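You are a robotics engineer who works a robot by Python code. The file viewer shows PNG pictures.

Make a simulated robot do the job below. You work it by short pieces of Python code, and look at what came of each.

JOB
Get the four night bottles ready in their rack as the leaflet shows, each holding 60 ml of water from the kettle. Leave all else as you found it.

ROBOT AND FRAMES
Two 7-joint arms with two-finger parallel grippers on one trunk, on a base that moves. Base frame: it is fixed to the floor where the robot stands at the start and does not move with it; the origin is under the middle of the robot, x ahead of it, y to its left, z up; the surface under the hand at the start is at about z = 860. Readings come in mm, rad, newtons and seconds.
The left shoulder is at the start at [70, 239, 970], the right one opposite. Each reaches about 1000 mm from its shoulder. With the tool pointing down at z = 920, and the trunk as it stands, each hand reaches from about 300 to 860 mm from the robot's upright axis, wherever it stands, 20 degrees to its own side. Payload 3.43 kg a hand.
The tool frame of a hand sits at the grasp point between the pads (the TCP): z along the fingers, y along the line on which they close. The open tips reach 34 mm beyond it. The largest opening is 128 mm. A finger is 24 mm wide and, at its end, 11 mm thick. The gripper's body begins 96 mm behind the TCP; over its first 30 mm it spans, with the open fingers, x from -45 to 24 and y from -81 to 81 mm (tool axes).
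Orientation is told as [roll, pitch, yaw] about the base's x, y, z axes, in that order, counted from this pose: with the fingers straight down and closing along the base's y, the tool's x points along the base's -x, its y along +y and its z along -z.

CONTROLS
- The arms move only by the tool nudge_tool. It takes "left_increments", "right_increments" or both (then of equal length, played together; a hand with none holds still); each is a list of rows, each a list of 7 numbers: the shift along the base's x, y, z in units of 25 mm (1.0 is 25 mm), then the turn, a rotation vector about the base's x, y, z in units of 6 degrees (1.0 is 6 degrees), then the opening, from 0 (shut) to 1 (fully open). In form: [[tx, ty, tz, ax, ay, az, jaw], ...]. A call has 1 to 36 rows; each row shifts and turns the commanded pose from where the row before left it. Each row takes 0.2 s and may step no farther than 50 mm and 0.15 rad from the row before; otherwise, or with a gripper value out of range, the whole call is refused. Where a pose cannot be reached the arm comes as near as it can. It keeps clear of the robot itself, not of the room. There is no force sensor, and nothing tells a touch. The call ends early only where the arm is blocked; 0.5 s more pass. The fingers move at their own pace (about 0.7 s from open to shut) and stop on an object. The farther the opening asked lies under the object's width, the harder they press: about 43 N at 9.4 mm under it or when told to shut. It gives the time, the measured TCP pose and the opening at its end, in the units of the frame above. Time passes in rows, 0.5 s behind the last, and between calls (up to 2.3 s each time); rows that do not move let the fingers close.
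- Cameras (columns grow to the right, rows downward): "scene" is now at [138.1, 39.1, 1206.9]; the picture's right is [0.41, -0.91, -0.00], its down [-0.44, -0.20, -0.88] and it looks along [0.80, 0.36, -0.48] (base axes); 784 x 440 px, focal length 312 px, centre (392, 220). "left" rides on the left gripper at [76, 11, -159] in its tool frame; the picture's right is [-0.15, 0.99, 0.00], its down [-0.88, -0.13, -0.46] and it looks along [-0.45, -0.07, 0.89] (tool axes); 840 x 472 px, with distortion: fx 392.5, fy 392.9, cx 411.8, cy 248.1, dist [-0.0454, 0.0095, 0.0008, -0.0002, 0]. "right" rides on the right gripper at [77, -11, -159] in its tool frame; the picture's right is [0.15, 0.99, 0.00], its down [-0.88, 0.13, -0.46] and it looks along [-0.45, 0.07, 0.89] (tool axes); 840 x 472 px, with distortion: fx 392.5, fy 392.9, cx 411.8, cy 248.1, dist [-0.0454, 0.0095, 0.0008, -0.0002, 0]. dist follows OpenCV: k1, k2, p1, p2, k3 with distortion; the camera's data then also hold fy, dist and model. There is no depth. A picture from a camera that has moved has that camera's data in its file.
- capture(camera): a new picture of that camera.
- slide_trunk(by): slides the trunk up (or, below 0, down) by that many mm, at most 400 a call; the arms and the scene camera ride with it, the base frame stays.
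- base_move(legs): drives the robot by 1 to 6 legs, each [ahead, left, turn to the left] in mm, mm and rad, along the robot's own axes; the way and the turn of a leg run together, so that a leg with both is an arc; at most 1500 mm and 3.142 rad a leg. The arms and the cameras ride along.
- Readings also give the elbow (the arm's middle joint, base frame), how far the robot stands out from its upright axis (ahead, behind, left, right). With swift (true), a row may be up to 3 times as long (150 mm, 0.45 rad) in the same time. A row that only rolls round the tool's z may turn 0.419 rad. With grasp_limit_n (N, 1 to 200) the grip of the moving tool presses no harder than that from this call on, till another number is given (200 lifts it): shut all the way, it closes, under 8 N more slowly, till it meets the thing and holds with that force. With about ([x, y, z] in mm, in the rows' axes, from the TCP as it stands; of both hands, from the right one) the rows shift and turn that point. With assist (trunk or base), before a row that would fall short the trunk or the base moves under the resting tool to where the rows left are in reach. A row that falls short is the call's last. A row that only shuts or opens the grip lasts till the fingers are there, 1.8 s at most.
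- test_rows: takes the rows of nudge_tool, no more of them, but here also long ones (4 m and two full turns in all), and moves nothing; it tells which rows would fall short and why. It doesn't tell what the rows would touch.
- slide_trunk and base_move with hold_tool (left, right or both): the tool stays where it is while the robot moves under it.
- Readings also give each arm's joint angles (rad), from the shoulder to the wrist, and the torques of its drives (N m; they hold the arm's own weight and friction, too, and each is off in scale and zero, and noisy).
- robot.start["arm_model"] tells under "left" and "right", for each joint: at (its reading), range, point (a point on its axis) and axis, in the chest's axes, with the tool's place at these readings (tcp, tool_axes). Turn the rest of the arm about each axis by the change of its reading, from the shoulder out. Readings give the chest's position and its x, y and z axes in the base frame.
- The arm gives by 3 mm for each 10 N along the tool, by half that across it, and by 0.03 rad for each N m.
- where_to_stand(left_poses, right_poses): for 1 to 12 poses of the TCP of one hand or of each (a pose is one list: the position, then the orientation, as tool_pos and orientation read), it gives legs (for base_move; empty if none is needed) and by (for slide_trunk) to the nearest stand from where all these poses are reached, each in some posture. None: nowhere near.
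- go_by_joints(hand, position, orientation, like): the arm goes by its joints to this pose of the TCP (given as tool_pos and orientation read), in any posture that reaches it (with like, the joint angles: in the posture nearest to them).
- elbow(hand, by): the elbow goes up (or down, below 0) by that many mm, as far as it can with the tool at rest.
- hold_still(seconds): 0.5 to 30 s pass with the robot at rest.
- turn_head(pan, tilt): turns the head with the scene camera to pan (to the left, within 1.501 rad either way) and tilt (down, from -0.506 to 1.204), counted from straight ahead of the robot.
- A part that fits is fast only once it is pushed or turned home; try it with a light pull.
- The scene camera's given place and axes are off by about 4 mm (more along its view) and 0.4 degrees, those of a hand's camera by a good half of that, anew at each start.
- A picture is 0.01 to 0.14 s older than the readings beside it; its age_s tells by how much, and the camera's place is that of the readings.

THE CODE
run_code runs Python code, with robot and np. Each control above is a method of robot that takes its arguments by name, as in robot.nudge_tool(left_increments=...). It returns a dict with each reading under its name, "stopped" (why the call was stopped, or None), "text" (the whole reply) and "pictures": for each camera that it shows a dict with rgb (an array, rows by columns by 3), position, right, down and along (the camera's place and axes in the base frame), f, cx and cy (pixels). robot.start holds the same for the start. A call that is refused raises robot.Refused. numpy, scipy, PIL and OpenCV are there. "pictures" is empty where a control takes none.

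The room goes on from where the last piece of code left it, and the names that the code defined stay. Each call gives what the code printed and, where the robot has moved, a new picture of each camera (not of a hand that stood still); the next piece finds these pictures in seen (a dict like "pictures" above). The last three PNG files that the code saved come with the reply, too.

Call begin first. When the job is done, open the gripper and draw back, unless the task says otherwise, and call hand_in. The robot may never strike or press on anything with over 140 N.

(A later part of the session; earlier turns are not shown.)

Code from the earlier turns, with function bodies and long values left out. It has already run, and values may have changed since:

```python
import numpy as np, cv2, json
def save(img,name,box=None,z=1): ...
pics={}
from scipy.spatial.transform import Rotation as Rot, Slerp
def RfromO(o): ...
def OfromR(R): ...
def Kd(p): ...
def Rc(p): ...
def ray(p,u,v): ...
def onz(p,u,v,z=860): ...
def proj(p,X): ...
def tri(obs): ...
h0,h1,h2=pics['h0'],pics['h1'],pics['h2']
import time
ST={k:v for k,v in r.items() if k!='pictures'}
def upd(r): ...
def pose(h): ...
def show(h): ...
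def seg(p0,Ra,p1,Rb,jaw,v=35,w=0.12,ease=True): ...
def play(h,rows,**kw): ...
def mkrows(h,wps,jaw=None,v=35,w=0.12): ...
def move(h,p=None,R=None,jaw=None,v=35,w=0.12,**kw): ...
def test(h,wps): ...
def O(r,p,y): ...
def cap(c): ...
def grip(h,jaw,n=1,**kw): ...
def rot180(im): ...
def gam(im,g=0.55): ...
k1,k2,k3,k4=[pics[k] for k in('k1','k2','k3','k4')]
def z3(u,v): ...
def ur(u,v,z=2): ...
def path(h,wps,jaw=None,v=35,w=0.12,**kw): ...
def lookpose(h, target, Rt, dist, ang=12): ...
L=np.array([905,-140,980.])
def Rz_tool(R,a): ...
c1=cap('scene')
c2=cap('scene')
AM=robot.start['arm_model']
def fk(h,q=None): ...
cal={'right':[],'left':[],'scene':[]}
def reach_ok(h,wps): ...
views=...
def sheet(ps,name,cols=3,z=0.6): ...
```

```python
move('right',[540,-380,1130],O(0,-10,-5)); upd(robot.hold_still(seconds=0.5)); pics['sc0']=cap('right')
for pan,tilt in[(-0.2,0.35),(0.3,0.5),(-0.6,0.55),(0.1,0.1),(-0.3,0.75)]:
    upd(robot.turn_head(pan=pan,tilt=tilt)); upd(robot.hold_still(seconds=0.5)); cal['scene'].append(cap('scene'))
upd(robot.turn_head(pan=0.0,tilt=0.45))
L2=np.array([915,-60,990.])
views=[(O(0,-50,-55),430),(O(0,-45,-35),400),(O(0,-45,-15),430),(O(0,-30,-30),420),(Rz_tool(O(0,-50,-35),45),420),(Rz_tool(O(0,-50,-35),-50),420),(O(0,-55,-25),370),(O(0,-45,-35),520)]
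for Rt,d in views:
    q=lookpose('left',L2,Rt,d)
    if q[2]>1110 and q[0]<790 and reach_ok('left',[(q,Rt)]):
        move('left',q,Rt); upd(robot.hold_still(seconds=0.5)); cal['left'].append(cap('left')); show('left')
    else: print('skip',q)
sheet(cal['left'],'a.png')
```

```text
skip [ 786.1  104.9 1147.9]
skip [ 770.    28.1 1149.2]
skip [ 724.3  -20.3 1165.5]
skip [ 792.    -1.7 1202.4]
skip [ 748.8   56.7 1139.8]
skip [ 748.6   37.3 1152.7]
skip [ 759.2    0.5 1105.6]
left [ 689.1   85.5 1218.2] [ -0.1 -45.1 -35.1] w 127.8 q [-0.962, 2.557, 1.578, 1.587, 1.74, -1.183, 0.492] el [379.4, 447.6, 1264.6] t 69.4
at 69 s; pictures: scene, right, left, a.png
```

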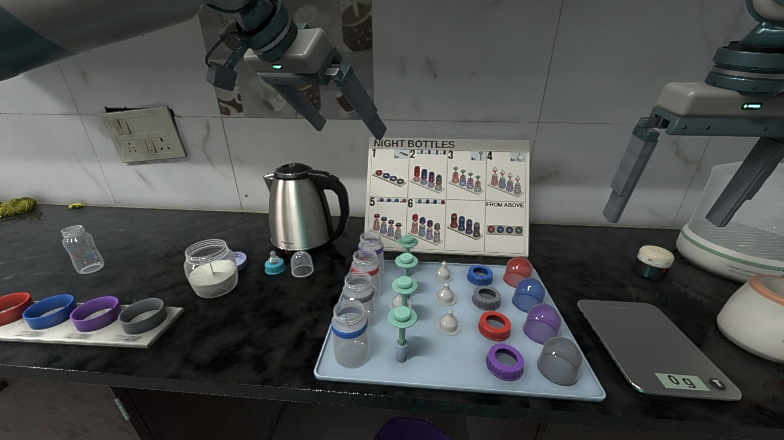

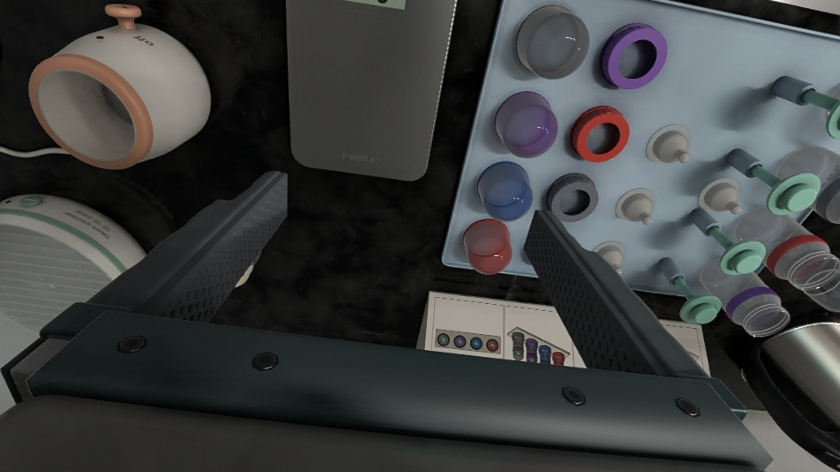

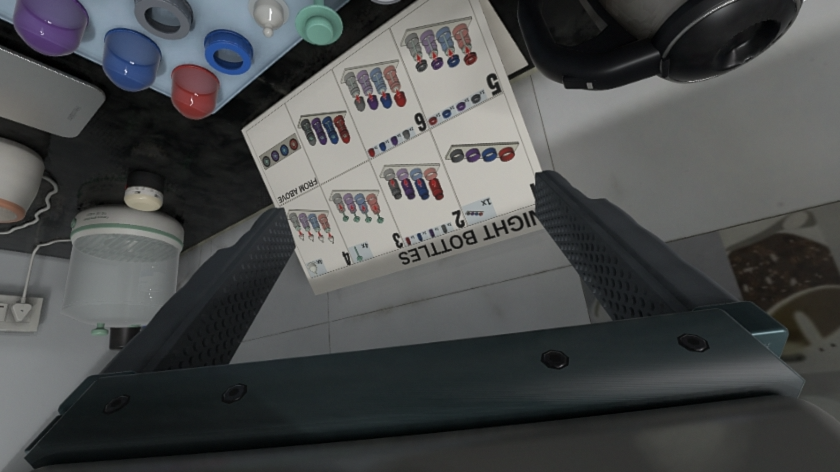

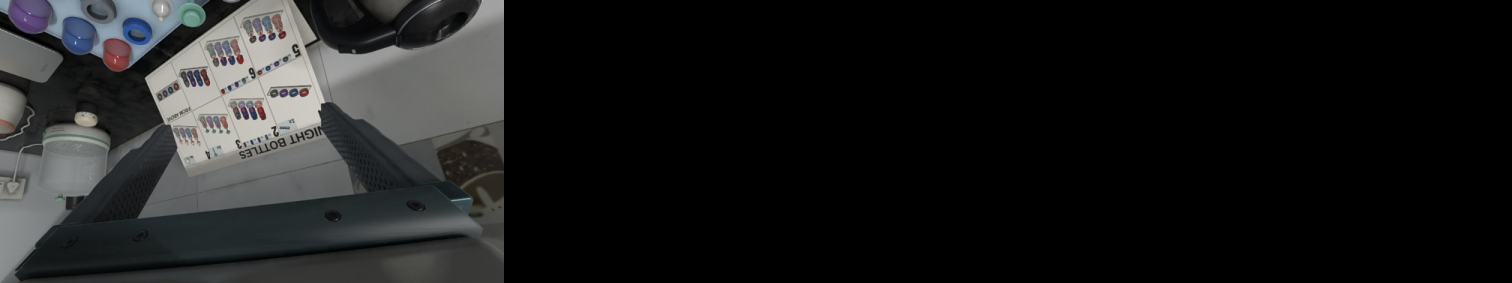

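```python
move('left',[420,680,1200],O(0,0,0)); show('left')
q=np.array(ST['left_joint angles'])
qf=q.copy(); qf[0]+=np.pi; qf[1]=np.pi-q[1]; qf[2]=q[2]-np.pi if q[2]>0 else q[2]+np.pi
np.set_printoptions(precision=2)
print(qf, fk('left',qf)[2], fk('left',qf)[0][3])
from scipy.optimize import least_squares
def ik(h,p,R,q0,wreg=1.0):
    lo=np.array(AM[h]['range'])[:,0]+0.03; hi=np.array(AM[h]['range'])[:,1]-0.03
    q0=np.clip(q0,lo+1e-3,hi-1e-3)
    def f(q):
        _,_,t,Rt=fk(h,q); return np.r_[t-p,300*Rot.from_matrix(Rt@R.T).as_rotvec(),wreg*(q-q0)]
    s=least_squares(f,q0,bounds=(lo,hi)); return s.x,np.linalg.norm(s.fun[:6])
for q0 in([2.2,1.0,-1.6,1.6,1.5,-1.7,0.3],[2.2,0.8,1.6,1.6,1.5,-1.7,0.3],qf):
    qq,e=ik('left',*pose('left'),np.array(q0)); print(qq,e,fk('left',qq)[0][3])
    print(np.array([fk('left',q+(qq-q)*t)[2] for t in np.linspace(0,1,7)]).round().tolist())
np.set_printoptions(precision=1)
```

```text
!! off goal by 6.0 , tilt: [0.002, 0.45]
left [ 418.2  681.7 1194.5] [-0.2  0.3  0.1] w 127.8 q [-0.077, 2.182, 0.251, 1.147, 2.094, -1.936, -0.223] el [122.3, 585.6, 1301.0] t 73.9
[ 3.06  0.96 -2.89  1.15  2.09 -1.94 -0.22] [ 416.43  682.18 1197.71] [ 122.29  586.19 1299.59]
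[ 2.94  1.1  -2.54  1.19  1.89 -1.98 -0.11] 41.389926724570586 [ 140.49  613.91 1250.33]
[[416.0, 682.0, 1198.0], [306.0, 768.0, 1120.0], [296.0, 777.0, 1007.0], [365.0, 736.0, 944.0], [447.0, 685.0, 966.0], [486.0, 661.0, 1057.0], [447.0, 680.0, 1183.0]]
[ 2.94  0.48  2.54  1.15  2.83 -1.55 -0.71] 16.11341027156578 [ 172.7   456.1  1407.52]
[[416.0, 682.0, 1198.0], [326.0, 647.0, 1368.0], [86.0, 659.0, 1440.0], [-123.0, 721.0, 1288.0], [-82.0, 791.0, 1039.0], [187.0, 798.0, 969.0], [414.0, 689.0, 1192.0]]
[ 2.94  1.1  -2.54  1.19  1.89 -1.98 -0.11] 41.389926575023146 [ 140.5   613.91 1250.33]
[[416.0, 682.0, 1198.0], [306.0, 768.0, 1120.0], [296.0, 777.0, 1007.0], [365.0, 736.0, 944.0], [447.0, 685.0, 966.0], [486.0, 661.0, 1057.0], [447.0, 680.0, 1183.0]]
at 74 s; pictures: scene, left
```

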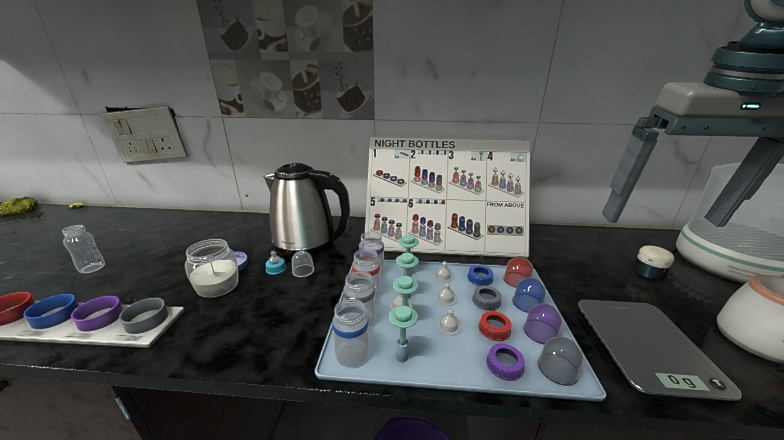

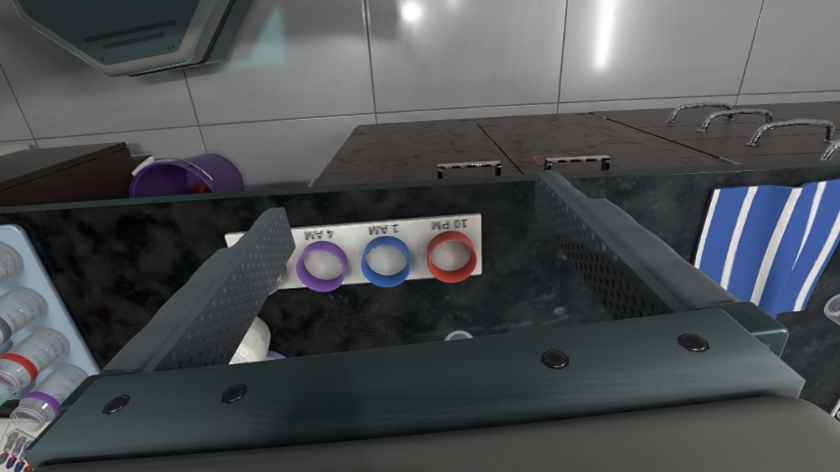

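```python
move('left',[350,690,1040],O(0,-15,0)); show('left')
r=upd(robot.elbow(hand='left',by=-200)); show('left')
q=np.array(ST['left_joint angles'])
np.set_printoptions(precision=2)
for q1 in(1.6,2.0,2.4):
    q0=q.copy(); q0[0]=q1; q0[1]=1.4; q0[2]=q[2]-(q1-q[0])
    qq,e=ik('left',*pose('left'),q0); print(qq,round(e,1),fk('left',qq)[0][3])
    print(np.array([fk('left',q+(qq-q)*t)[2] for t in np.linspace(0,1,7)]).round().tolist())
np.set_printoptions(precision=1)
```

```text
left [ 349.9  690.  1039.3] [  0.5 -14.9  -0.1] w 127.8 q [0.798, 2.04, -0.586, 1.758, 1.957, -1.499, -0.082] el [-36.7, 631.7, 1193.6] t 75.9
left [ 349.   691.5 1040.5] [  0.4 -15.   -0.1] w 127.8 q [1.691, 1.737, -1.004, 1.745, 1.667, -1.984, 0.031] el [20.8, 665.6, 1057.1] t 78.7
[ 1.62  1.74 -0.95  1.74  1.67 -1.96  0.02] 0.0 [  21.96  666.44 1060.88]
[[346.0, 690.0, 1043.0], [347.0, 690.0, 1042.0], [347.0, 690.0, 1042.0], [348.0, 691.0, 1042.0], [348.0, 691.0, 1041.0], [349.0, 691.0, 1041.0], [349.0, 692.0, 1041.0]]
[ 1.68  1.73 -1.    1.74  1.66 -1.98  0.03] 0.0 [  24.89  666.88 1057.11]
[[346.0, 690.0, 1043.0], [347.0, 690.0, 1042.0], [347.0, 690.0, 1042.0], [348.0, 691.0, 1042.0], [348.0, 691.0, 1041.0], [349.0, 691.0, 1041.0], [349.0, 691.0, 1040.0]]
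[ 1.68  1.73 -1.    1.74  1.66 -1.98  0.03] 0.0 [  24.89  666.88 1057.09]
[[346.0, 690.0, 1043.0], [347.0, 690.0, 1042.0], [347.0, 690.0, 1042.0], [348.0, 691.0, 1042.0], [348.0, 691.0, 1041.0], [349.0, 691.0, 1041.0], [349.0, 691.0, 1040.0]]
at 79 s; pictures: scene, left
```

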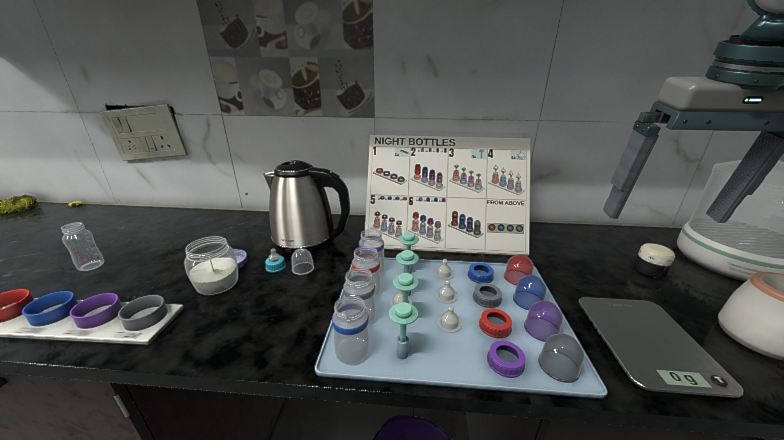

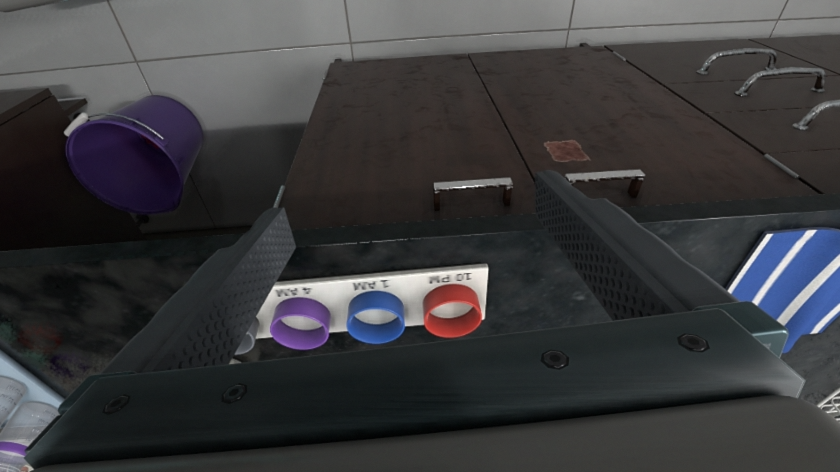

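```python
move('left',[480,640,1070],O(0,-30,0)); show('left')
move('left',[600,400,1150],O(0,-40,-15)); show('left')
if ST['left_joint angles'][1]<1.5:
  for Rt,d in views[:7]:
    q=lookpose('left',L2,Rt,d)
    if q[2]>1100 and q[0]<795 and reach_ok('left',[(q,Rt)]):
        move('left',q,Rt); upd(robot.hold_still(seconds=0.5)); cal['left'].append(cap('left')); show('left')
    else: print('skip',q)
sheet(cal['left'],'a.png')
```

```text
left [ 481.   639.6 1071.3] [ -0.2 -29.8   0.2] w 127.8 q [1.655, 1.571, -0.995, 1.758, 1.597, -1.707, 0.19] el [93.9, 667.3, 1069.8] t 80.5
left [ 601.8  396.8 1148.6] [  0.2 -40.2 -15.1] w 127.8 q [1.78, 1.131, -0.997, 1.866, 1.55, -1.653, 0.478] el [267.1, 619.0, 1109.4] t 82.9
left [ 785.5  108.1 1148.1] [  0.1 -49.9 -55.6] w 127.8 q [1.662, 0.499, -0.974, 1.269, 1.611, -1.344, -0.178] el [454.9, 419.9, 1105.5] t 87.1
left [ 769.2   26.2 1149.9] [  0.4 -45.3 -35.2] w 127.8 q [1.77, 0.372, -1.138, 1.41, 1.332, -1.381, 0.436] el [468.0, 364.2, 1147.4] t 89.2
left [ 722.8  -20.4 1165.2] [  0.  -44.8 -14.9] w 127.8 q [1.888, 0.255, -1.239, 1.515, 1.192, -1.567, 0.969] el [469.6, 318.0, 1192.8] t 91.1
left [ 793.6   -1.2 1202.7] [  0. -30. -30.] w 127.8 q [1.97, 0.059, -1.175, 0.759, 1.435, -1.628, 0.213] el [464.0, 231.8, 1227.5] t 93.1
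left [ 748.3   54.6 1140.6] [ 39.8 -33.  -92. ] w 127.8 q [1.74, 0.501, -1.154, 1.595, 1.318, -1.295, -0.274] el [454.1, 420.5, 1132.1] t 95.9
left [ 749.2   38.4 1152.4] [-42.1 -29.7  26.6] w 127.8 q [1.679, 0.419, -1.009, 1.566, 1.229, -1.417, 1.361] el [467.2, 389.6, 1115.0] t 100.1
left [ 758.2    1.6 1106.3] [ -0.2 -54.5 -24.9] w 127.8 q [1.705, 0.398, -1.225, 1.665, 1.028, -1.299, 0.841] el [472.8, 377.0, 1115.2] t 102.8
at 103 s; pictures: scene, left, a.png
```

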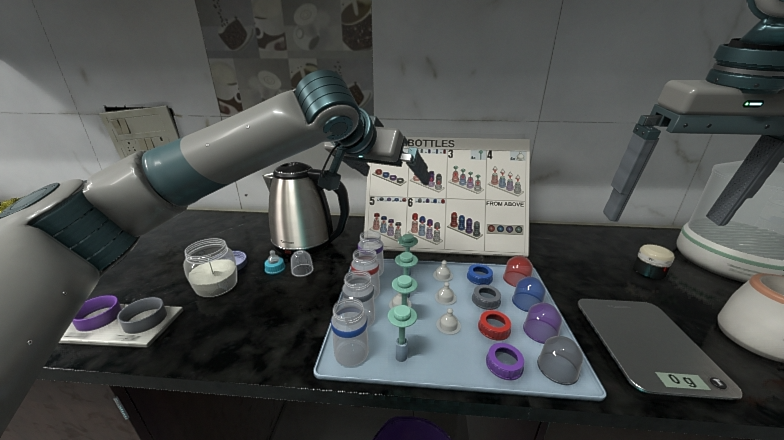

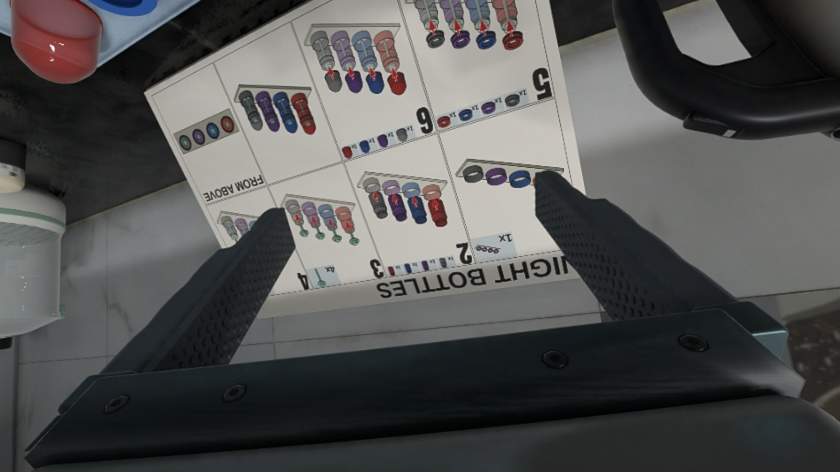

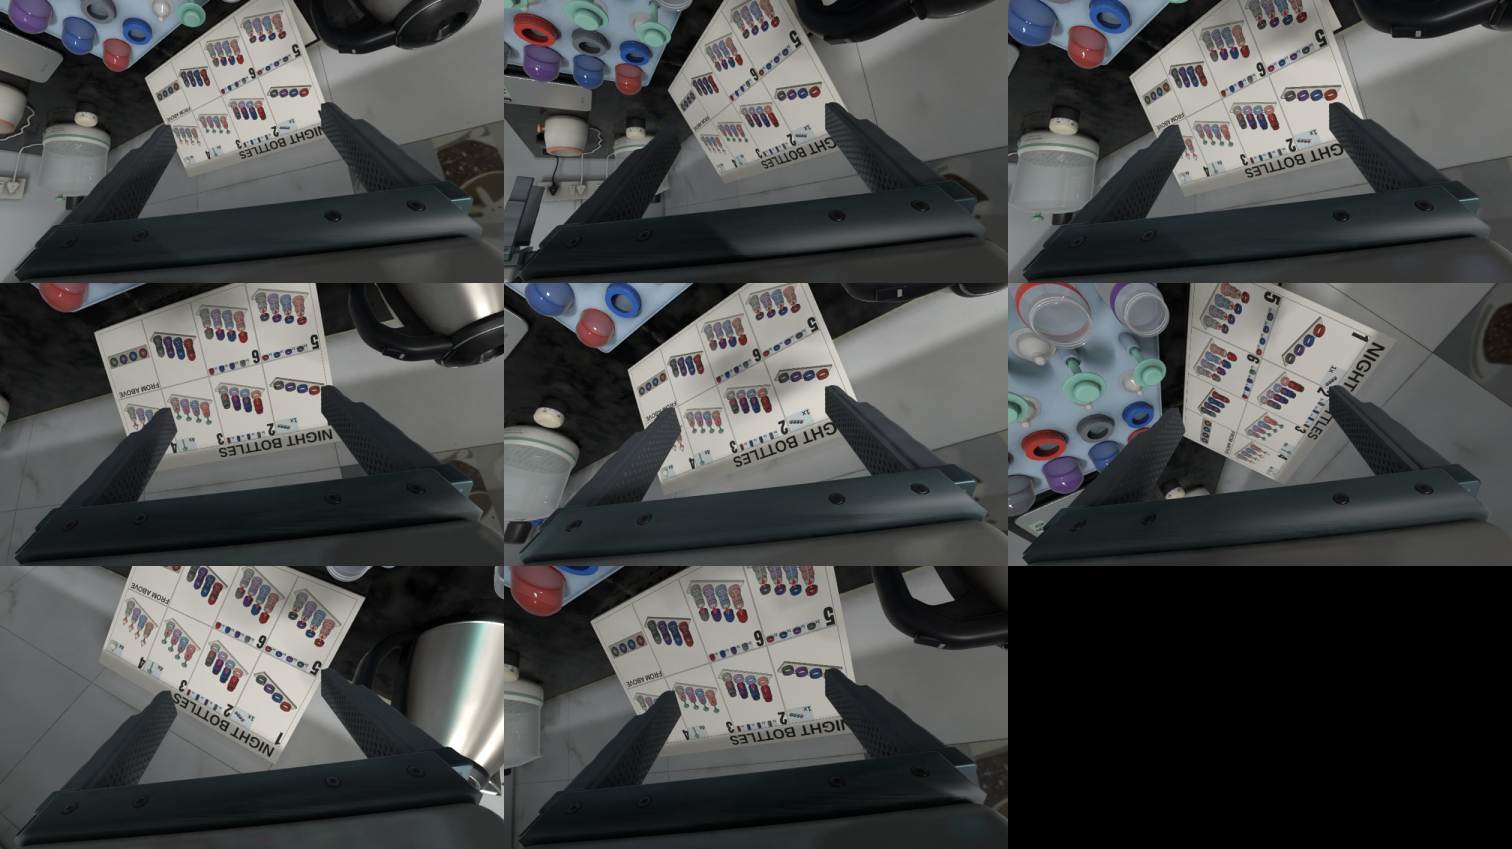

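```python
path('left',[([700,60,1180],O(0,-40,-20)),([560,400,1140],O(0,-10,-4))]); show('left')
PP=np.array([[850.1,70.2,863.1],[860.9,-257,917],[957.4,-170.5,1052.4],[957.5,35.3,1039.4]])
pc=PP.mean(0); n=np.linalg.svd(PP-pc)[2][2]; n*=np.sign(n[2])
eu=np.cross([0,0,1],n); eu/=np.linalg.norm(eu); ev=np.cross(n,eu); print(n*100,eu*100,ev*100)
GM={}
m=np.ones((472,840),np.uint8)*255
cv2.fillPoly(m,[np.array([[0,310],[80,295],[205,195],[268,165],[295,168],[295,220],[215,318],[578,360],[518,250],[530,204],[555,204],[705,368],[840,390],[840,472],[0,472]])],0); GM['right']=m
m=np.ones((472,840),np.uint8)*255
cv2.fillPoly(m,[np.array([[0,400],[90,365],[210,243],[268,202],[292,202],[302,248],[238,356],[603,315],[528,215],[528,165],[558,165],[615,195],[740,295],[840,330],[840,472],[0,472]])],0); GM['left']=m
GM['scene']=np.ones((440,784),np.uint8)*255
res=0.8
us=np.arange(-230,200,res); vs=np.arange(-150,200,res)
UU,VV=np.meshgrid(us,vs); XX=pc+UU[...,None]*eu+VV[...,None]*ev
def rect(p,cam):
    uv=proj(p,XX.reshape(-1,3)).reshape(UU.shape+(2,)).astype(np.float32)
    g=cv2.cvtColor(p['rgb'],cv2.COLOR_RGB2GRAY)
    return cv2.remap(g,uv[...,0],uv[...,1],cv2.INTER_CUBIC),cv2.remap(GM[cam],uv[...,0],uv[...,1],cv2.INTER_NEAREST),uv
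VW=[(c,p) for c in('right','left','scene') for p in cal[c]]+[('scene',h1),('scene',k3)]
RE=[rect(p,c) for c,p in VW]
ref=7
sheet([np.dstack([a[::-1]]*3) for a,_,_ in RE],'a.png',6,0.45)
tracks=[]
H=14;Sr=14
for ref in(7,1):
  g0,m0,uv0=RE[ref]
  mm=cv2.erode(m0,np.ones((31,31),np.uint8)); mm[cv2.erode(cv2.blur(g0,(31,31)),np.ones((15,15)))<70]=0
  cs=cv2.goodFeaturesToTrack(g0,120,0.05,18,mask=mm,blockSize=9)[:,0].astype(int)
  for x,y in cs:
    if min(x,y)<H+Sr+1 or x>g0.shape[1]-H-Sr-2 or y>g0.shape[0]-H-Sr-2: continue
    T=g0[y-H:y+H+1,x-H:x+H+1]; tr=[]
    for j,(g,mk,uv) in enumerate(RE):
        if mk[y-H-4:y+H+5,x-H-4:x+H+5].min()==0: continue
        Tj=cv2.GaussianBlur(T,(0,0),1.5) if VW[j][0]=='scene' else T
        c=cv2.matchTemplate(g[y-H-Sr:y+H+Sr+1,x-H-Sr:x+H+Sr+1],Tj,cv2.TM_CCOEFF_NORMED)
        _,mx,_,(a,b)=cv2.minMaxLoc(c)
        if mx<0.85 or a in(0,2*Sr) or b in(0,2*Sr): continue
        da=0.5*(c[b,a-1]-c[b,a+1])/(c[b,a-1]-2*mx+c[b,a+1]); db=0.5*(c[b-1,a]-c[b+1,a])/(c[b-1,a]-2*mx+c[b+1,a])
        X=pc+(us[0]+res*(x+a+da-Sr))*eu+(vs[0]+res*(y+b+db-Sr))*ev
        tr.append((j,proj(VW[j][1],X)[0]))
    if len(tr)>=8: tracks.append(((us[x],vs[y]),tr))
print(len(tracks),np.bincount([j for _,t in tracks for j,_ in t]))
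```

```text
left [ 559.4  399.3 1139.5] [ -0.2 -10.3  -4.1] w 127.8 q [2.279, 0.99, -1.684, 1.641, 1.899, -1.864, 0.616] el [271.5, 579.4, 1216.6] t 107.2
[-84.    5.4  53.9] [ -6.4 -99.8   0. ] [53.8 -3.4 84.2]
211 [183 200 168 187 151 160 178 210 156 106 175 199 186 147 182 154 208 206 206 210 205 176 188]
at 107 s; pictures: scene, left, a.png
```

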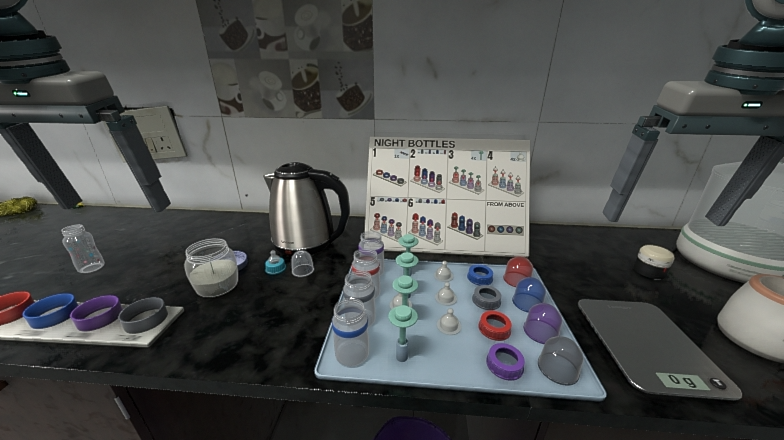

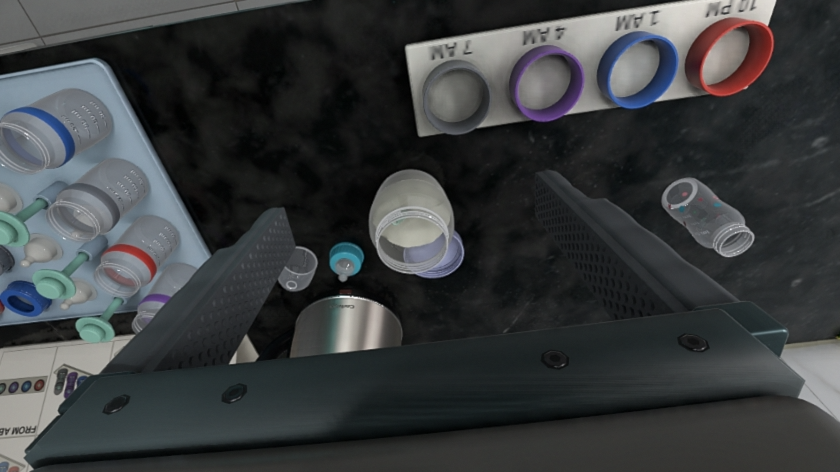

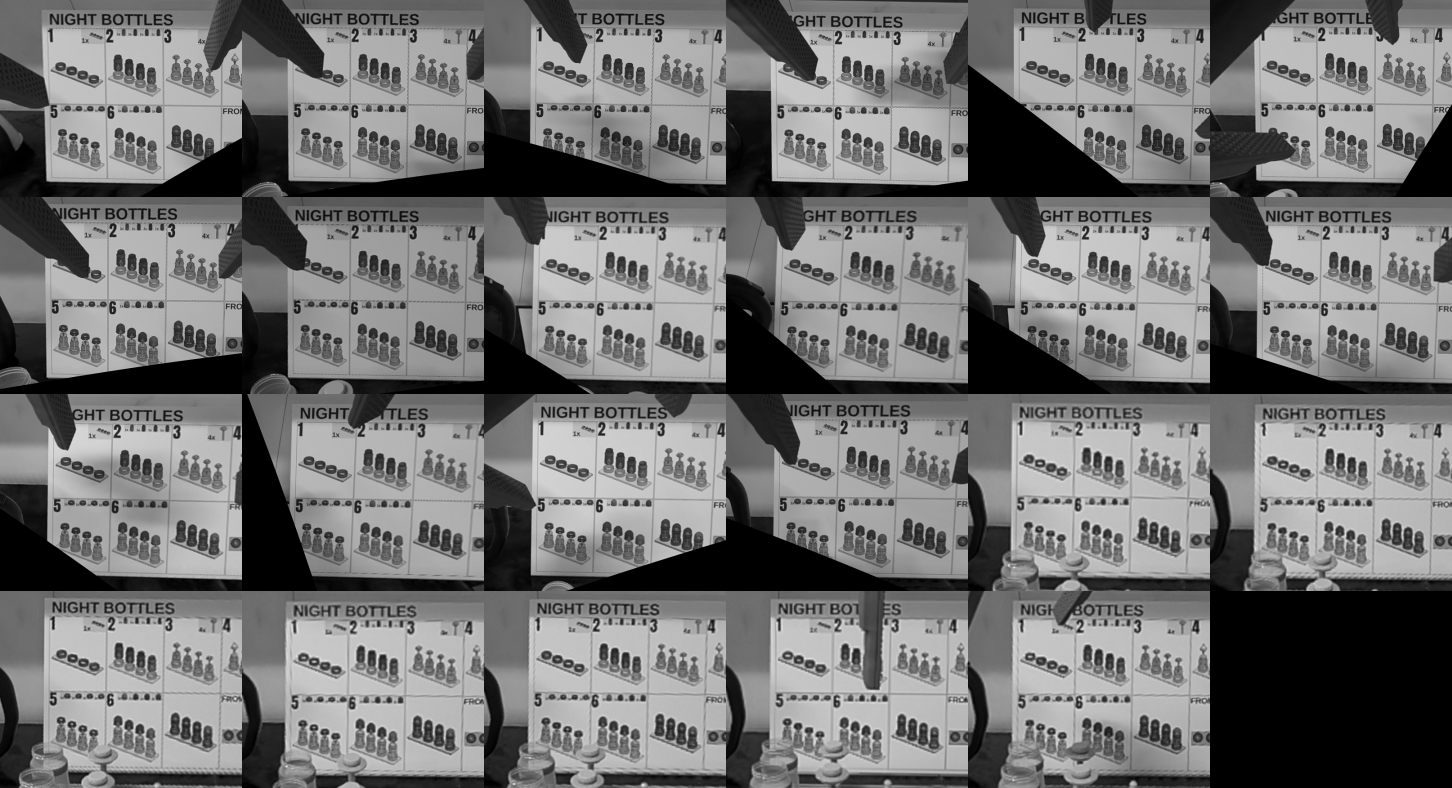

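```python
from scipy.sparse import lil_matrix
cams=['right','left','scene']
ti=np.array([i for i,(_,t) in enumerate(tracks) for j,_ in t]); vj=np.array([j for _,t in tracks for j,_ in t]); obs=np.array([u for _,t in tracks for _,u in t])
nrm=np.zeros_like(obs); fj=np.zeros(len(obs))
for j,(c,p) in enumerate(VW):
    K,d=Kd(p); s=vj==j; nrm[s]=cv2.undistortPoints(obs[s].reshape(-1,1,2),K,d)[:,0]; fj[s]=p['f']
NV=len(VW);NT=len(tracks)
cj=np.array([cams.index(c) for c,_ in VW])
RV=np.array([Rot.from_matrix(Rc(p).T).as_matrix() for _,p in VW]); PV=np.array([p['position'] for _,p in VW])
def unpack(x): return x[:18].reshape(3,6),x[18:21],x[21:21+6*NV].reshape(NV,6),x[21+6*NV:].reshape(NT,2)
def resid(x,sp=0.5,sr=1.5):
    D,pl,E,Q=unpack(x)
    Rv=RV@Rot.from_rotvec((D[cj,3:]+E[:,3:])/1000).as_matrix(); Pv=PV+np.einsum('nij,nj->ni',RV,D[cj,:3]+E[:,:3])
    X=pc+Q[:,:1]*eu+Q[:,1:]*ev+(pl[0]+pl[1]*Q[:,:1]/1000+pl[2]*Q[:,1:]/1000)*n
    c=np.einsum('nji,nj->ni',Rv[vj],X[ti]-Pv[vj])
    r=(c[:,:2]/c[:,2:]-nrm)*fj[:,None]/0.4
    r=np.sign(r)*np.sqrt(2*(np.sqrt(1+r*r)-1))
    return np.r_[r.ravel(),(E/[sp,sp,sp,sr,sr,sr]).ravel(),(D/[4,4,4,7,7,7]).ravel()]
x0=np.r_[np.zeros(21+6*NV),np.array([q for q,_ in tracks]).ravel()]
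def gn(f,x,it=8):
    for k in range(it):
        r=f(x); J=np.empty((len(r),len(x)))
        for i in range(len(x)):
            y=x.copy(); y[i]+=1e-3; J[:,i]=(f(y)-r)/1e-3
        Hh=J.T@J; dx=np.linalg.solve(Hh+1e-6*np.eye(len(x)),-J.T@r); x=x+dx
        if np.abs(dx).max()<0.02: break
    return x,np.sqrt(np.diag(np.linalg.inv(Hh)))
t0=time.time(); x,sd=gn(resid,x0); print(time.time()-t0)
D,pl,E,Q=unpack(x); r=resid(x)[:2*len(obs)]
np.set_printoptions(precision=2)
print('median px',np.median(np.abs(r))*0.4); print(D); print(sd[:18].reshape(3,6)); print(pl); print(E)
np.set_printoptions(precision=1)
```

```text
11.368817806243896
median px 0.05103815775103861
[[-0.03  0.12 -0.61 -1.3   0.76 -1.31]
 [-1.03  1.79  1.89  3.23  4.09  0.3 ]
 [ 2.39  3.62  2.04  5.87  3.17 -1.58]]
[[0.46 0.55 0.63 1.07 1.2  1.14]
 [0.5  0.56 0.69 1.05 1.22 1.21]
 [0.7  0.87 1.13 1.16 1.05 1.16]]
[ 8.76 13.06 43.34]
[[ 0.07 -0.14  0.17 -2.73  0.69  0.7 ]
 [ 0.3   0.44 -0.9   0.35 -0.26  0.  ]
 [-1.02  0.11 -0.19  0.47 -1.43 -0.48]
 [-0.49 -0.18  0.5  -0.04  0.96 -0.02]
 [ 0.57  0.28  0.31  0.34 -0.23 -1.58]
 [ 0.36 -0.46 -0.45 -0.08  0.08  1.1 ]
 [ 0.27  0.37  0.1   0.73  0.29  1.08]
 [-0.06 -0.42  0.45  0.89 -0.06 -0.87]
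 [-0.19 -0.13 -0.41  0.25  1.19 -1.02]
 [ 0.3  -1.01 -0.46 -3.69 -7.61 11.67]
 [-0.72  0.61  0.25  0.21  0.11 -4.18]
 [ 0.15  0.58  0.43 -0.02  2.11 -2.08]
 [-0.15  0.05 -0.64  3.11  0.9  -2.61]
 [-0.25 -0.2   0.1  -1.64  1.35  0.86]
 [ 0.16  0.15  0.64  0.06  1.14 -2.16]
 [ 0.68 -0.02  0.13  1.86  1.   -0.47]
 [ 0.02  0.02  0.1  -0.39  0.24  0.26]
 [ 0.03 -0.09 -0.02  0.86  0.24 -0.23]
 [-0.03  0.1  -0.01 -1.18 -0.44 -0.03]
 [ 0.12  0.02  0.17  0.28  0.9   0.42]
 [-0.07  0.08 -0.12 -0.29 -0.74 -0.44]
 [-0.02  0.02 -0.06  0.07 -0.26  0.07]
 [-0.01 -0.11 -0.02  0.91  0.2  -0.13]]
at 107 s; pictures: none, as the robot has not moved
```

```python
pc=pc+pl[0]*n; n=n-pl[1]/1000*eu-pl[2]/1000*ev; n/=np.linalg.norm(n)
eu=np.cross([0,0,1],n); eu/=np.linalg.norm(eu); ev=np.cross(n,eu)
us=np.arange(-170,270,res); vs=np.arange(-150,200,res)
UU,VV=np.meshgrid(us,vs); XX=pc+UU[...,None]*eu+VV[...,None]*ev
CD={c:D[i].copy() for i,c in enumerate(cams)}
def corr(p,c):
    q=dict(p); R=Rc(p).T; Rn=R@Rot.from_rotvec(CD[c][3:]/1000).as_matrix()
    q['position']=np.array(p['position'])+R@CD[c][:3]; q['right'],q['down'],q['along']=Rn.T; q['cam']=c; return q
VC=[corr(p,c) for c,p in VW]
RE=[rect(p,p['cam']) for p in VC]
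tracks=[];Sr=8
for ref in(7,1,8):
  g0,m0,uv0=RE[ref]
  mm=cv2.erode(m0,np.ones((31,31),np.uint8)); mm[cv2.erode(cv2.blur(g0,(31,31)),np.ones((15,15)))<70]=0
  cs=cv2.goodFeaturesToTrack(g0,70,0.05,25,mask=mm,blockSize=9)[:,0].astype(int)
  for x_,y in cs:
    if min(x_,y)<H+Sr+1 or x_>g0.shape[1]-H-Sr-2 or y>g0.shape[0]-H-Sr-2: continue
    T=g0[y-H:y+H+1,x_-H:x_+H+1]; tr=[]
    for j,(g,mk,uv) in enumerate(RE):
        if mk[y-H-4:y+H+5,x_-H-4:x_+H+5].min()==0: continue
        Tj=cv2.GaussianBlur(T,(0,0),1.5) if VW[j][0]=='scene' else T
        c=cv2.matchTemplate(g[y-H-Sr:y+H+Sr+1,x_-H-Sr:x_+H+Sr+1],Tj,cv2.TM_CCOEFF_NORMED)
        _,mx,_,(a,b)=cv2.minMaxLoc(c)
        if mx<0.87 or a in(0,2*Sr) or b in(0,2*Sr): continue
        da=0.5*(c[b,a-1]-c[b,a+1])/(c[b,a-1]-2*mx+c[b,a+1]); db=0.5*(c[b-1,a]-c[b+1,a])/(c[b-1,a]-2*mx+c[b+1,a])
        X=pc+(us[0]+res*(x_+a+da-Sr))*eu+(vs[0]+res*(y+b+db-Sr))*ev
        tr.append((j,proj(VC[j],X)[0]))
    if len(tr)>=8: tracks.append(((us[x_],vs[y]),tr))
ti=np.array([i for i,(_,t) in enumerate(tracks) for j,_ in t]); vj=np.array([j for _,t in tracks for j,_ in t]); obs=np.array([u for _,t in tracks for _,u in t])
nrm=np.zeros_like(obs); fj=np.zeros(len(obs)); NT=len(tracks)
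for j,(c,p) in enumerate(VW):
    K,d=Kd(p); s=vj==j; nrm[s]=cv2.undistortPoints(obs[s].reshape(-1,1,2),K,d)[:,0]; fj[s]=p['f']
SP=np.tile([.5,.5,.5,1.5,1.5,1.5],(NV,1)); SP[9]*=6
def resid2(x):
    r=resid(x); D,pl,E,Q=unpack(x); r[2*len(obs):2*len(obs)+6*NV]=(E/SP).ravel(); r[:2*len(obs)]*=2; return r
x0=np.r_[D.ravel(),np.zeros(3+6*NV),np.array([q for q,_ in tracks]).ravel()]
x,sd=gn(resid2,x0); D,pl,E,Q=unpack(x)
np.set_printoptions(precision=2)
print(np.bincount(vj)); print('median px',np.median(np.abs(resid(x)[:2*len(obs)]))*0.4); print(D); print(sd[:18].reshape(3,6)); print(pl); print(E[:16]); print([p['age_s'] for _,p in VW])
np.set_printoptions(precision=1)
```

```text
[172 181 155 175 142 141 172 194 194 186 172 188 176 164 180 178 199 196 198 201 195 165 181]
median px 0.02775118871298056
[[ 0.7  -0.31 -0.1  -2.18 -0.93 -4.15]
 [-0.22  1.94  2.57  4.24  4.69 -4.49]
 [ 2.37  4.22  2.24  6.3   3.57 -4.16]]
[[0.35 0.45 0.57 0.88 0.96 1.  ]
 [0.37 0.46 0.62 0.9  0.96 1.06]
 [0.53 0.66 0.99 0.98 0.92 1.03]]
[-1.09  3.65  1.4 ]
[[-0.15  0.12  0.16 -1.77  0.32  0.31]
 [ 0.59  0.38 -0.94  0.15 -0.95 -0.26]
 [-0.83  0.09 -0.28  0.02 -1.12  0.24]
 [-0.36 -0.02  0.5  -0.61  0.14  0.67]
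 [ 0.47  0.13  0.3  -0.24  0.55 -1.4 ]
 [ 0.39 -0.49 -0.37  0.7  -0.23  0.66]
 [ 0.1   0.39  0.16  1.05  0.64  0.41]
 [-0.19 -0.6   0.45  0.61  0.6  -0.83]
 [-0.11  0.18 -0.54  0.45  0.9  -0.1 ]
 [ 0.08  0.1   0.05  0.42  0.28  0.37]
 [-0.83  0.13 -0.03 -1.27 -0.68 -1.96]
 [-0.1   0.44  0.42 -0.71  1.01  0.19]
 [ 0.04 -0.21 -0.7   1.68 -0.8   0.12]
 [ 0.17 -0.52  0.15 -1.28  0.14  0.56]
 [ 0.42  0.23  0.73 -0.22 -0.88 -0.04]
 [ 0.41 -0.22  0.01  1.54  0.51  1.02]]
[0.023, 0.044, 0.039, 0.033, 0.045, 0.037, 0.032, 0.045, 0.02, 0.027, 0.023, 0.036, 0.049, 0.043, 0.035, 0.03, 0.023, 0.026, 0.032, 0.042, 0.045, 0.043, 0.028]
at 107 s; pictures: none, as the robot has not moved
```

```python
CD={c:D[i].copy() for i,c in enumerate(cams)}
def cap(c):
    r=robot.capture(camera=c); p=corr(r['pictures'][c],c)
    for h in('left','right'): p[h+'_pose']=pose(h); p[h+'_w']=ST[h+'_grip_width']
    return p
def crop(p,box,z,draw=None,g=1.0,flip=False):
    x0,y0,x1,y1=[int(round(v)) for v in box]; im=p['rgb']
    pad=400; im=cv2.copyMakeBorder(im,pad,pad,pad,pad,cv2.BORDER_CONSTANT)[y0+pad:y1+pad,x0+pad:x1+pad]
    if g!=1: im=gam(im,g)
    im=cv2.resize(im,None,fx=z,fy=z,interpolation=cv2.INTER_CUBIC)
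    for X,col in (draw or []):
        uv=(proj(p,X)-[x0,y0]+0.5)*z-0.5
        if len(uv)==1: cv2.drawMarker(im,tuple(int(round(v)) for v in uv[0]),col,cv2.MARKER_CROSS,9,1)
        else: cv2.polylines(im,[np.round(uv*16).astype(np.int32)],False,col,1,cv2.LINE_AA,4)
    return rot180(im) if flip else im
def T2W(p,h,X): t,R=p[h+'_pose']; return t+np.atleast_2d(X)@R.T
ims=[]
for h in('right','left'):
    p=cap(h); w=p[h+'_w']/2; row=[]
    for s in(-1,1):
        X=T2W(p,h,[[12,s*w,-10],[12,s*w,34],[-12,s*w,34],[-12,s*w,-10]])
        u,v=proj(p,T2W(p,h,[0,s*w,34]))[0]
        row.append(crop(p,(u-40,v-35,u+40,v+35),7,[(X,(255,0,0))],0.5))
    ims.append(np.hstack(row))
save(np.vstack(ims),'a.png')
```

```text
at 107 s; pictures: a.png
```

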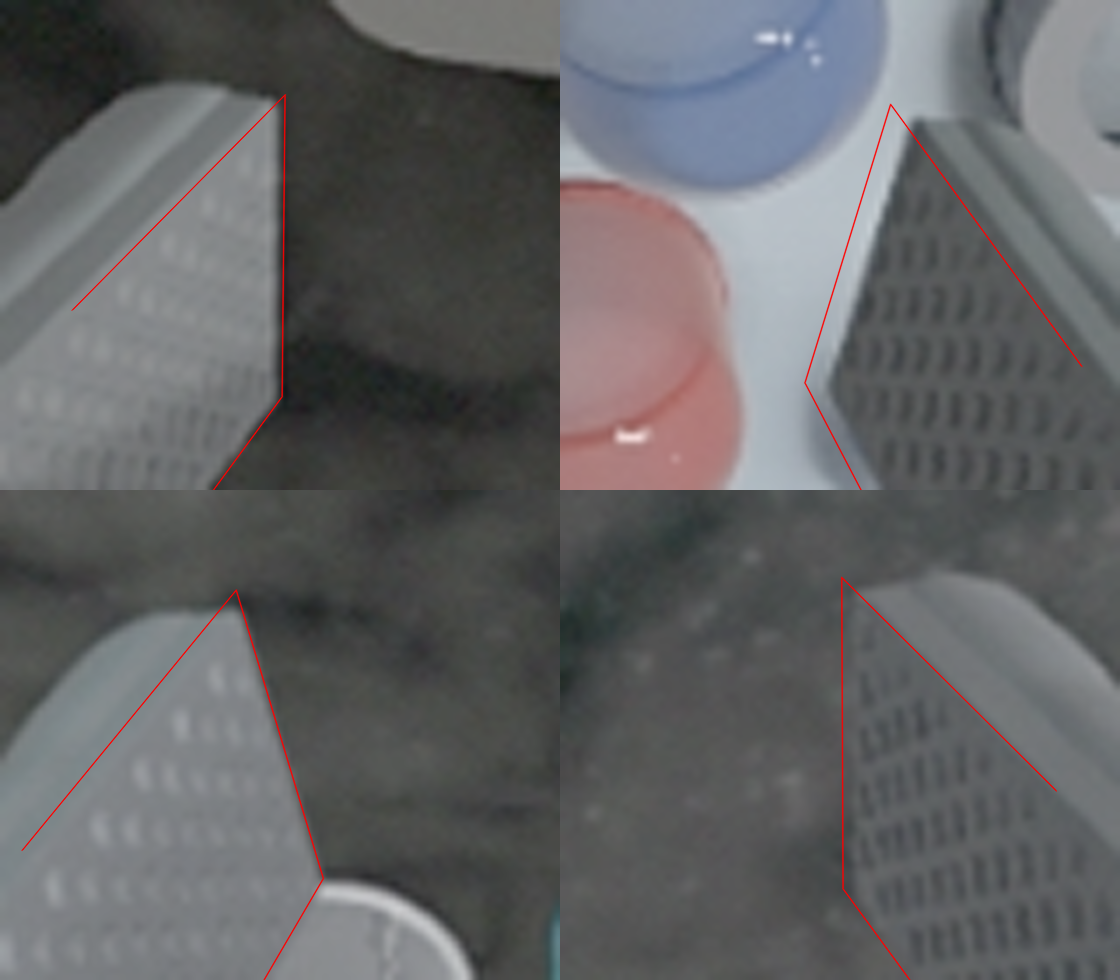

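```python
FO=[]
meas={'right':{-1:((279,97),(279,397)),1:((356,121),(270,385))},'left':{-1:((241,122),(322,391)),1:((288,98),(286,396))}}
for h in('right','left'):
    raw=robot.capture(camera=h)['pictures'][h]; p=corr(raw,h); t,R=pose(h); w=ST[h+'_grip_width']/2
    for s in(-1,1):
        u,v=proj(p,t+R@np.array([0,s*w,34]))[0]; x0_,y0_=int(round(u-40)),int(round(v-35))
        for sx,(a,b) in zip((1,-1),meas[h][s]):
            uv=np.array([x0_+(a+0.5)/7-0.5,y0_+(b+0.5)/7-0.5]); K,d=Kd(raw)
            FO.append((cams.index(h),raw,t,R,w,s,sx,cv2.undistortPoints(uv.reshape(1,1,2),K,d)[0,0]))
SP=np.tile([.45,.45,.45,1.,1.,1.],(NV,1))
def resid3(xx):
    x=xx[:-6]; fs=xx[-6:-3]/1000; g=xx[-3:]
    D,pl,E,Q=unpack(x)
    Rv=RV@Rot.from_rotvec((D[cj,3:]+E[:,3:])/1000).as_matrix(); Pv=PV+np.einsum('nij,nj->ni',RV,D[cj,:3]+E[:,:3])
    X=pc+Q[:,:1]*eu+Q[:,1:]*ev+(pl[0]+pl[1]*Q[:,:1]/1000+pl[2]*Q[:,1:]/1000)*n
    c=np.einsum('nji,nj->ni',Rv[vj],X[ti]-Pv[vj])
    r=(c[:,:2]/c[:,2:]*(1+fs[cj[vj]])[:,None]-nrm)*fj[:,None]/0.15
    r=np.sign(r)*np.sqrt(2*(np.sqrt(1+r*r)-1))
    fr=[]
    for ci,raw,t,R,w,s,sx,nn in FO:
        Rr=Rc(raw).T; c=(Rr@Rot.from_rotvec(D[ci,3:]/1000).as_matrix()).T@(t+R@np.array([sx*(12+g[0]),s*(w+g[1]),34+g[2]])-raw['position']-Rr@D[ci,:3])
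        fr+=list((c[:2]/c[2]*(1+fs[ci])-nn)*392/0.5)
    return np.r_[r.ravel(),(E/SP).ravel(),(D/[3,3,3,5,5,5]).ravel(),fs/0.01,g/[1,0.3,0.5],fr]
xx,sd=gn(resid3,np.r_[x,np.zeros(6)]); D,pl,E,Q=unpack(xx[:-6])
np.set_printoptions(precision=2)
print(D,xx[-6:],sd[-6:]); print(sd[:18].reshape(3,6)); print(resid3(xx)[-16:]*0.5); print(E[:16].std(0), np.median(np.abs(resid3(xx)[:2*len(obs)]))*0.15)
np.set_printoptions(precision=1)
```

```text
[[ 0.05 -0.53  0.16 -2.33 -1.12 -4.28]
 [-0.36  1.68  2.28  4.23  4.42 -4.23]
 [ 2.61  4.32  2.98  6.32  3.76 -4.21]] [ 0.65  1.24 -0.71 -0.52  0.37 -0.7 ] [0.54 0.57 1.07 0.1  0.16 0.43]
[[0.18 0.23 0.45 0.6  0.66 0.63]
 [0.18 0.23 0.47 0.59 0.67 0.65]
 [0.43 0.52 1.18 0.71 0.66 0.67]]
[ 0.77  1.11  0.36 -0.33 -1.43 -0.67 -1.02 -0.19 -1.17 -1.13 -0.75 -0.1   0.54  0.25  0.96  0.3 ]
[0.43 0.37 0.51 0.92 0.7  0.76] 0.02724969650096754
at 107 s; pictures: none, as the robot has not moved
```

```python
CD={c:D[i].copy() for i,c in enumerate(cams)}
TV=[]
def shot(h,p,R,lst=None,**kw):
    move(h,p,R,**kw); upd(robot.hold_still(seconds=0.5)); q=cap(h)
    if lst is not None: lst.append(q)
    return q
for p_,R_ in[([620,-230,1040],O(0,0,-4)),([740,-230,1050],O(0,-5,-4)),([740,10,1100],O(0,-5,-4)),([620,20,1100],O(0,0,-4)),([520,0,1090],O(0,-30,-4)),([500,-200,1000],O(0,-35,-4))]:
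    if p_[1]>-100 and pose('right')[0][2]<1085: move('right',pose('right')[0]+[0,0,50])
    if p_[1]<-100 and pose('right')[0][1]>-100: move('right',[p_[0],p_[1],1090])
    shot('right',p_,R_,TV); show('right')
sheet([rot180(p['rgb']) for p in TV],'a.png',2,1.0)
```

```text
right [ 619.7 -227.1 1041.7] [-0.1 -0.2 -3.8] w 128.1 q [2.075, 0.648, -1.738, 1.573, -1.178, 1.709, -2.155] el [389.3, -470.3, 1220.2] t 109.7
right [ 740.1 -230.7 1049.8] [-0.1 -5.2 -4. ] w 128.1 q [2.005, 0.464, -1.751, 1.112, -1.293, 1.691, -2.438] el [432.5, -402.2, 1214.6] t 111.7
right [ 740.7   11.6 1097.5] [ 0.2 -4.8 -4.5] w 128.1 q [2.025, -0.068, -1.695, 0.621, -1.237, 1.782, -2.361] el [452.2, -177.8, 1230.5] t 115.9
right [ 620.4   17.5 1100.9] [-0.2  0.  -4. ] w 128.1 q [2.094, 0.131, -1.635, 1.211, -1.087, 1.756, -1.963] el [445.9, -262.1, 1259.7] t 118.0
right [ 518.8    1.6 1088.9] [  0.3 -29.7  -3.9] w 128.1 q [2.299, 0.288, -1.667, 1.99, -1.401, 1.485, -1.4] el [387.2, -331.5, 1327.2] t 120.2
right [ 499.  -201.3 1002. ] [  0.3 -35.   -4. ] w 128.1 q [2.215, 0.813, -1.782, 2.463, -1.705, 1.47, -1.426] el [328.7, -526.9, 1235.1] t 124.2
at 124 s; pictures: scene, right, a.png
```

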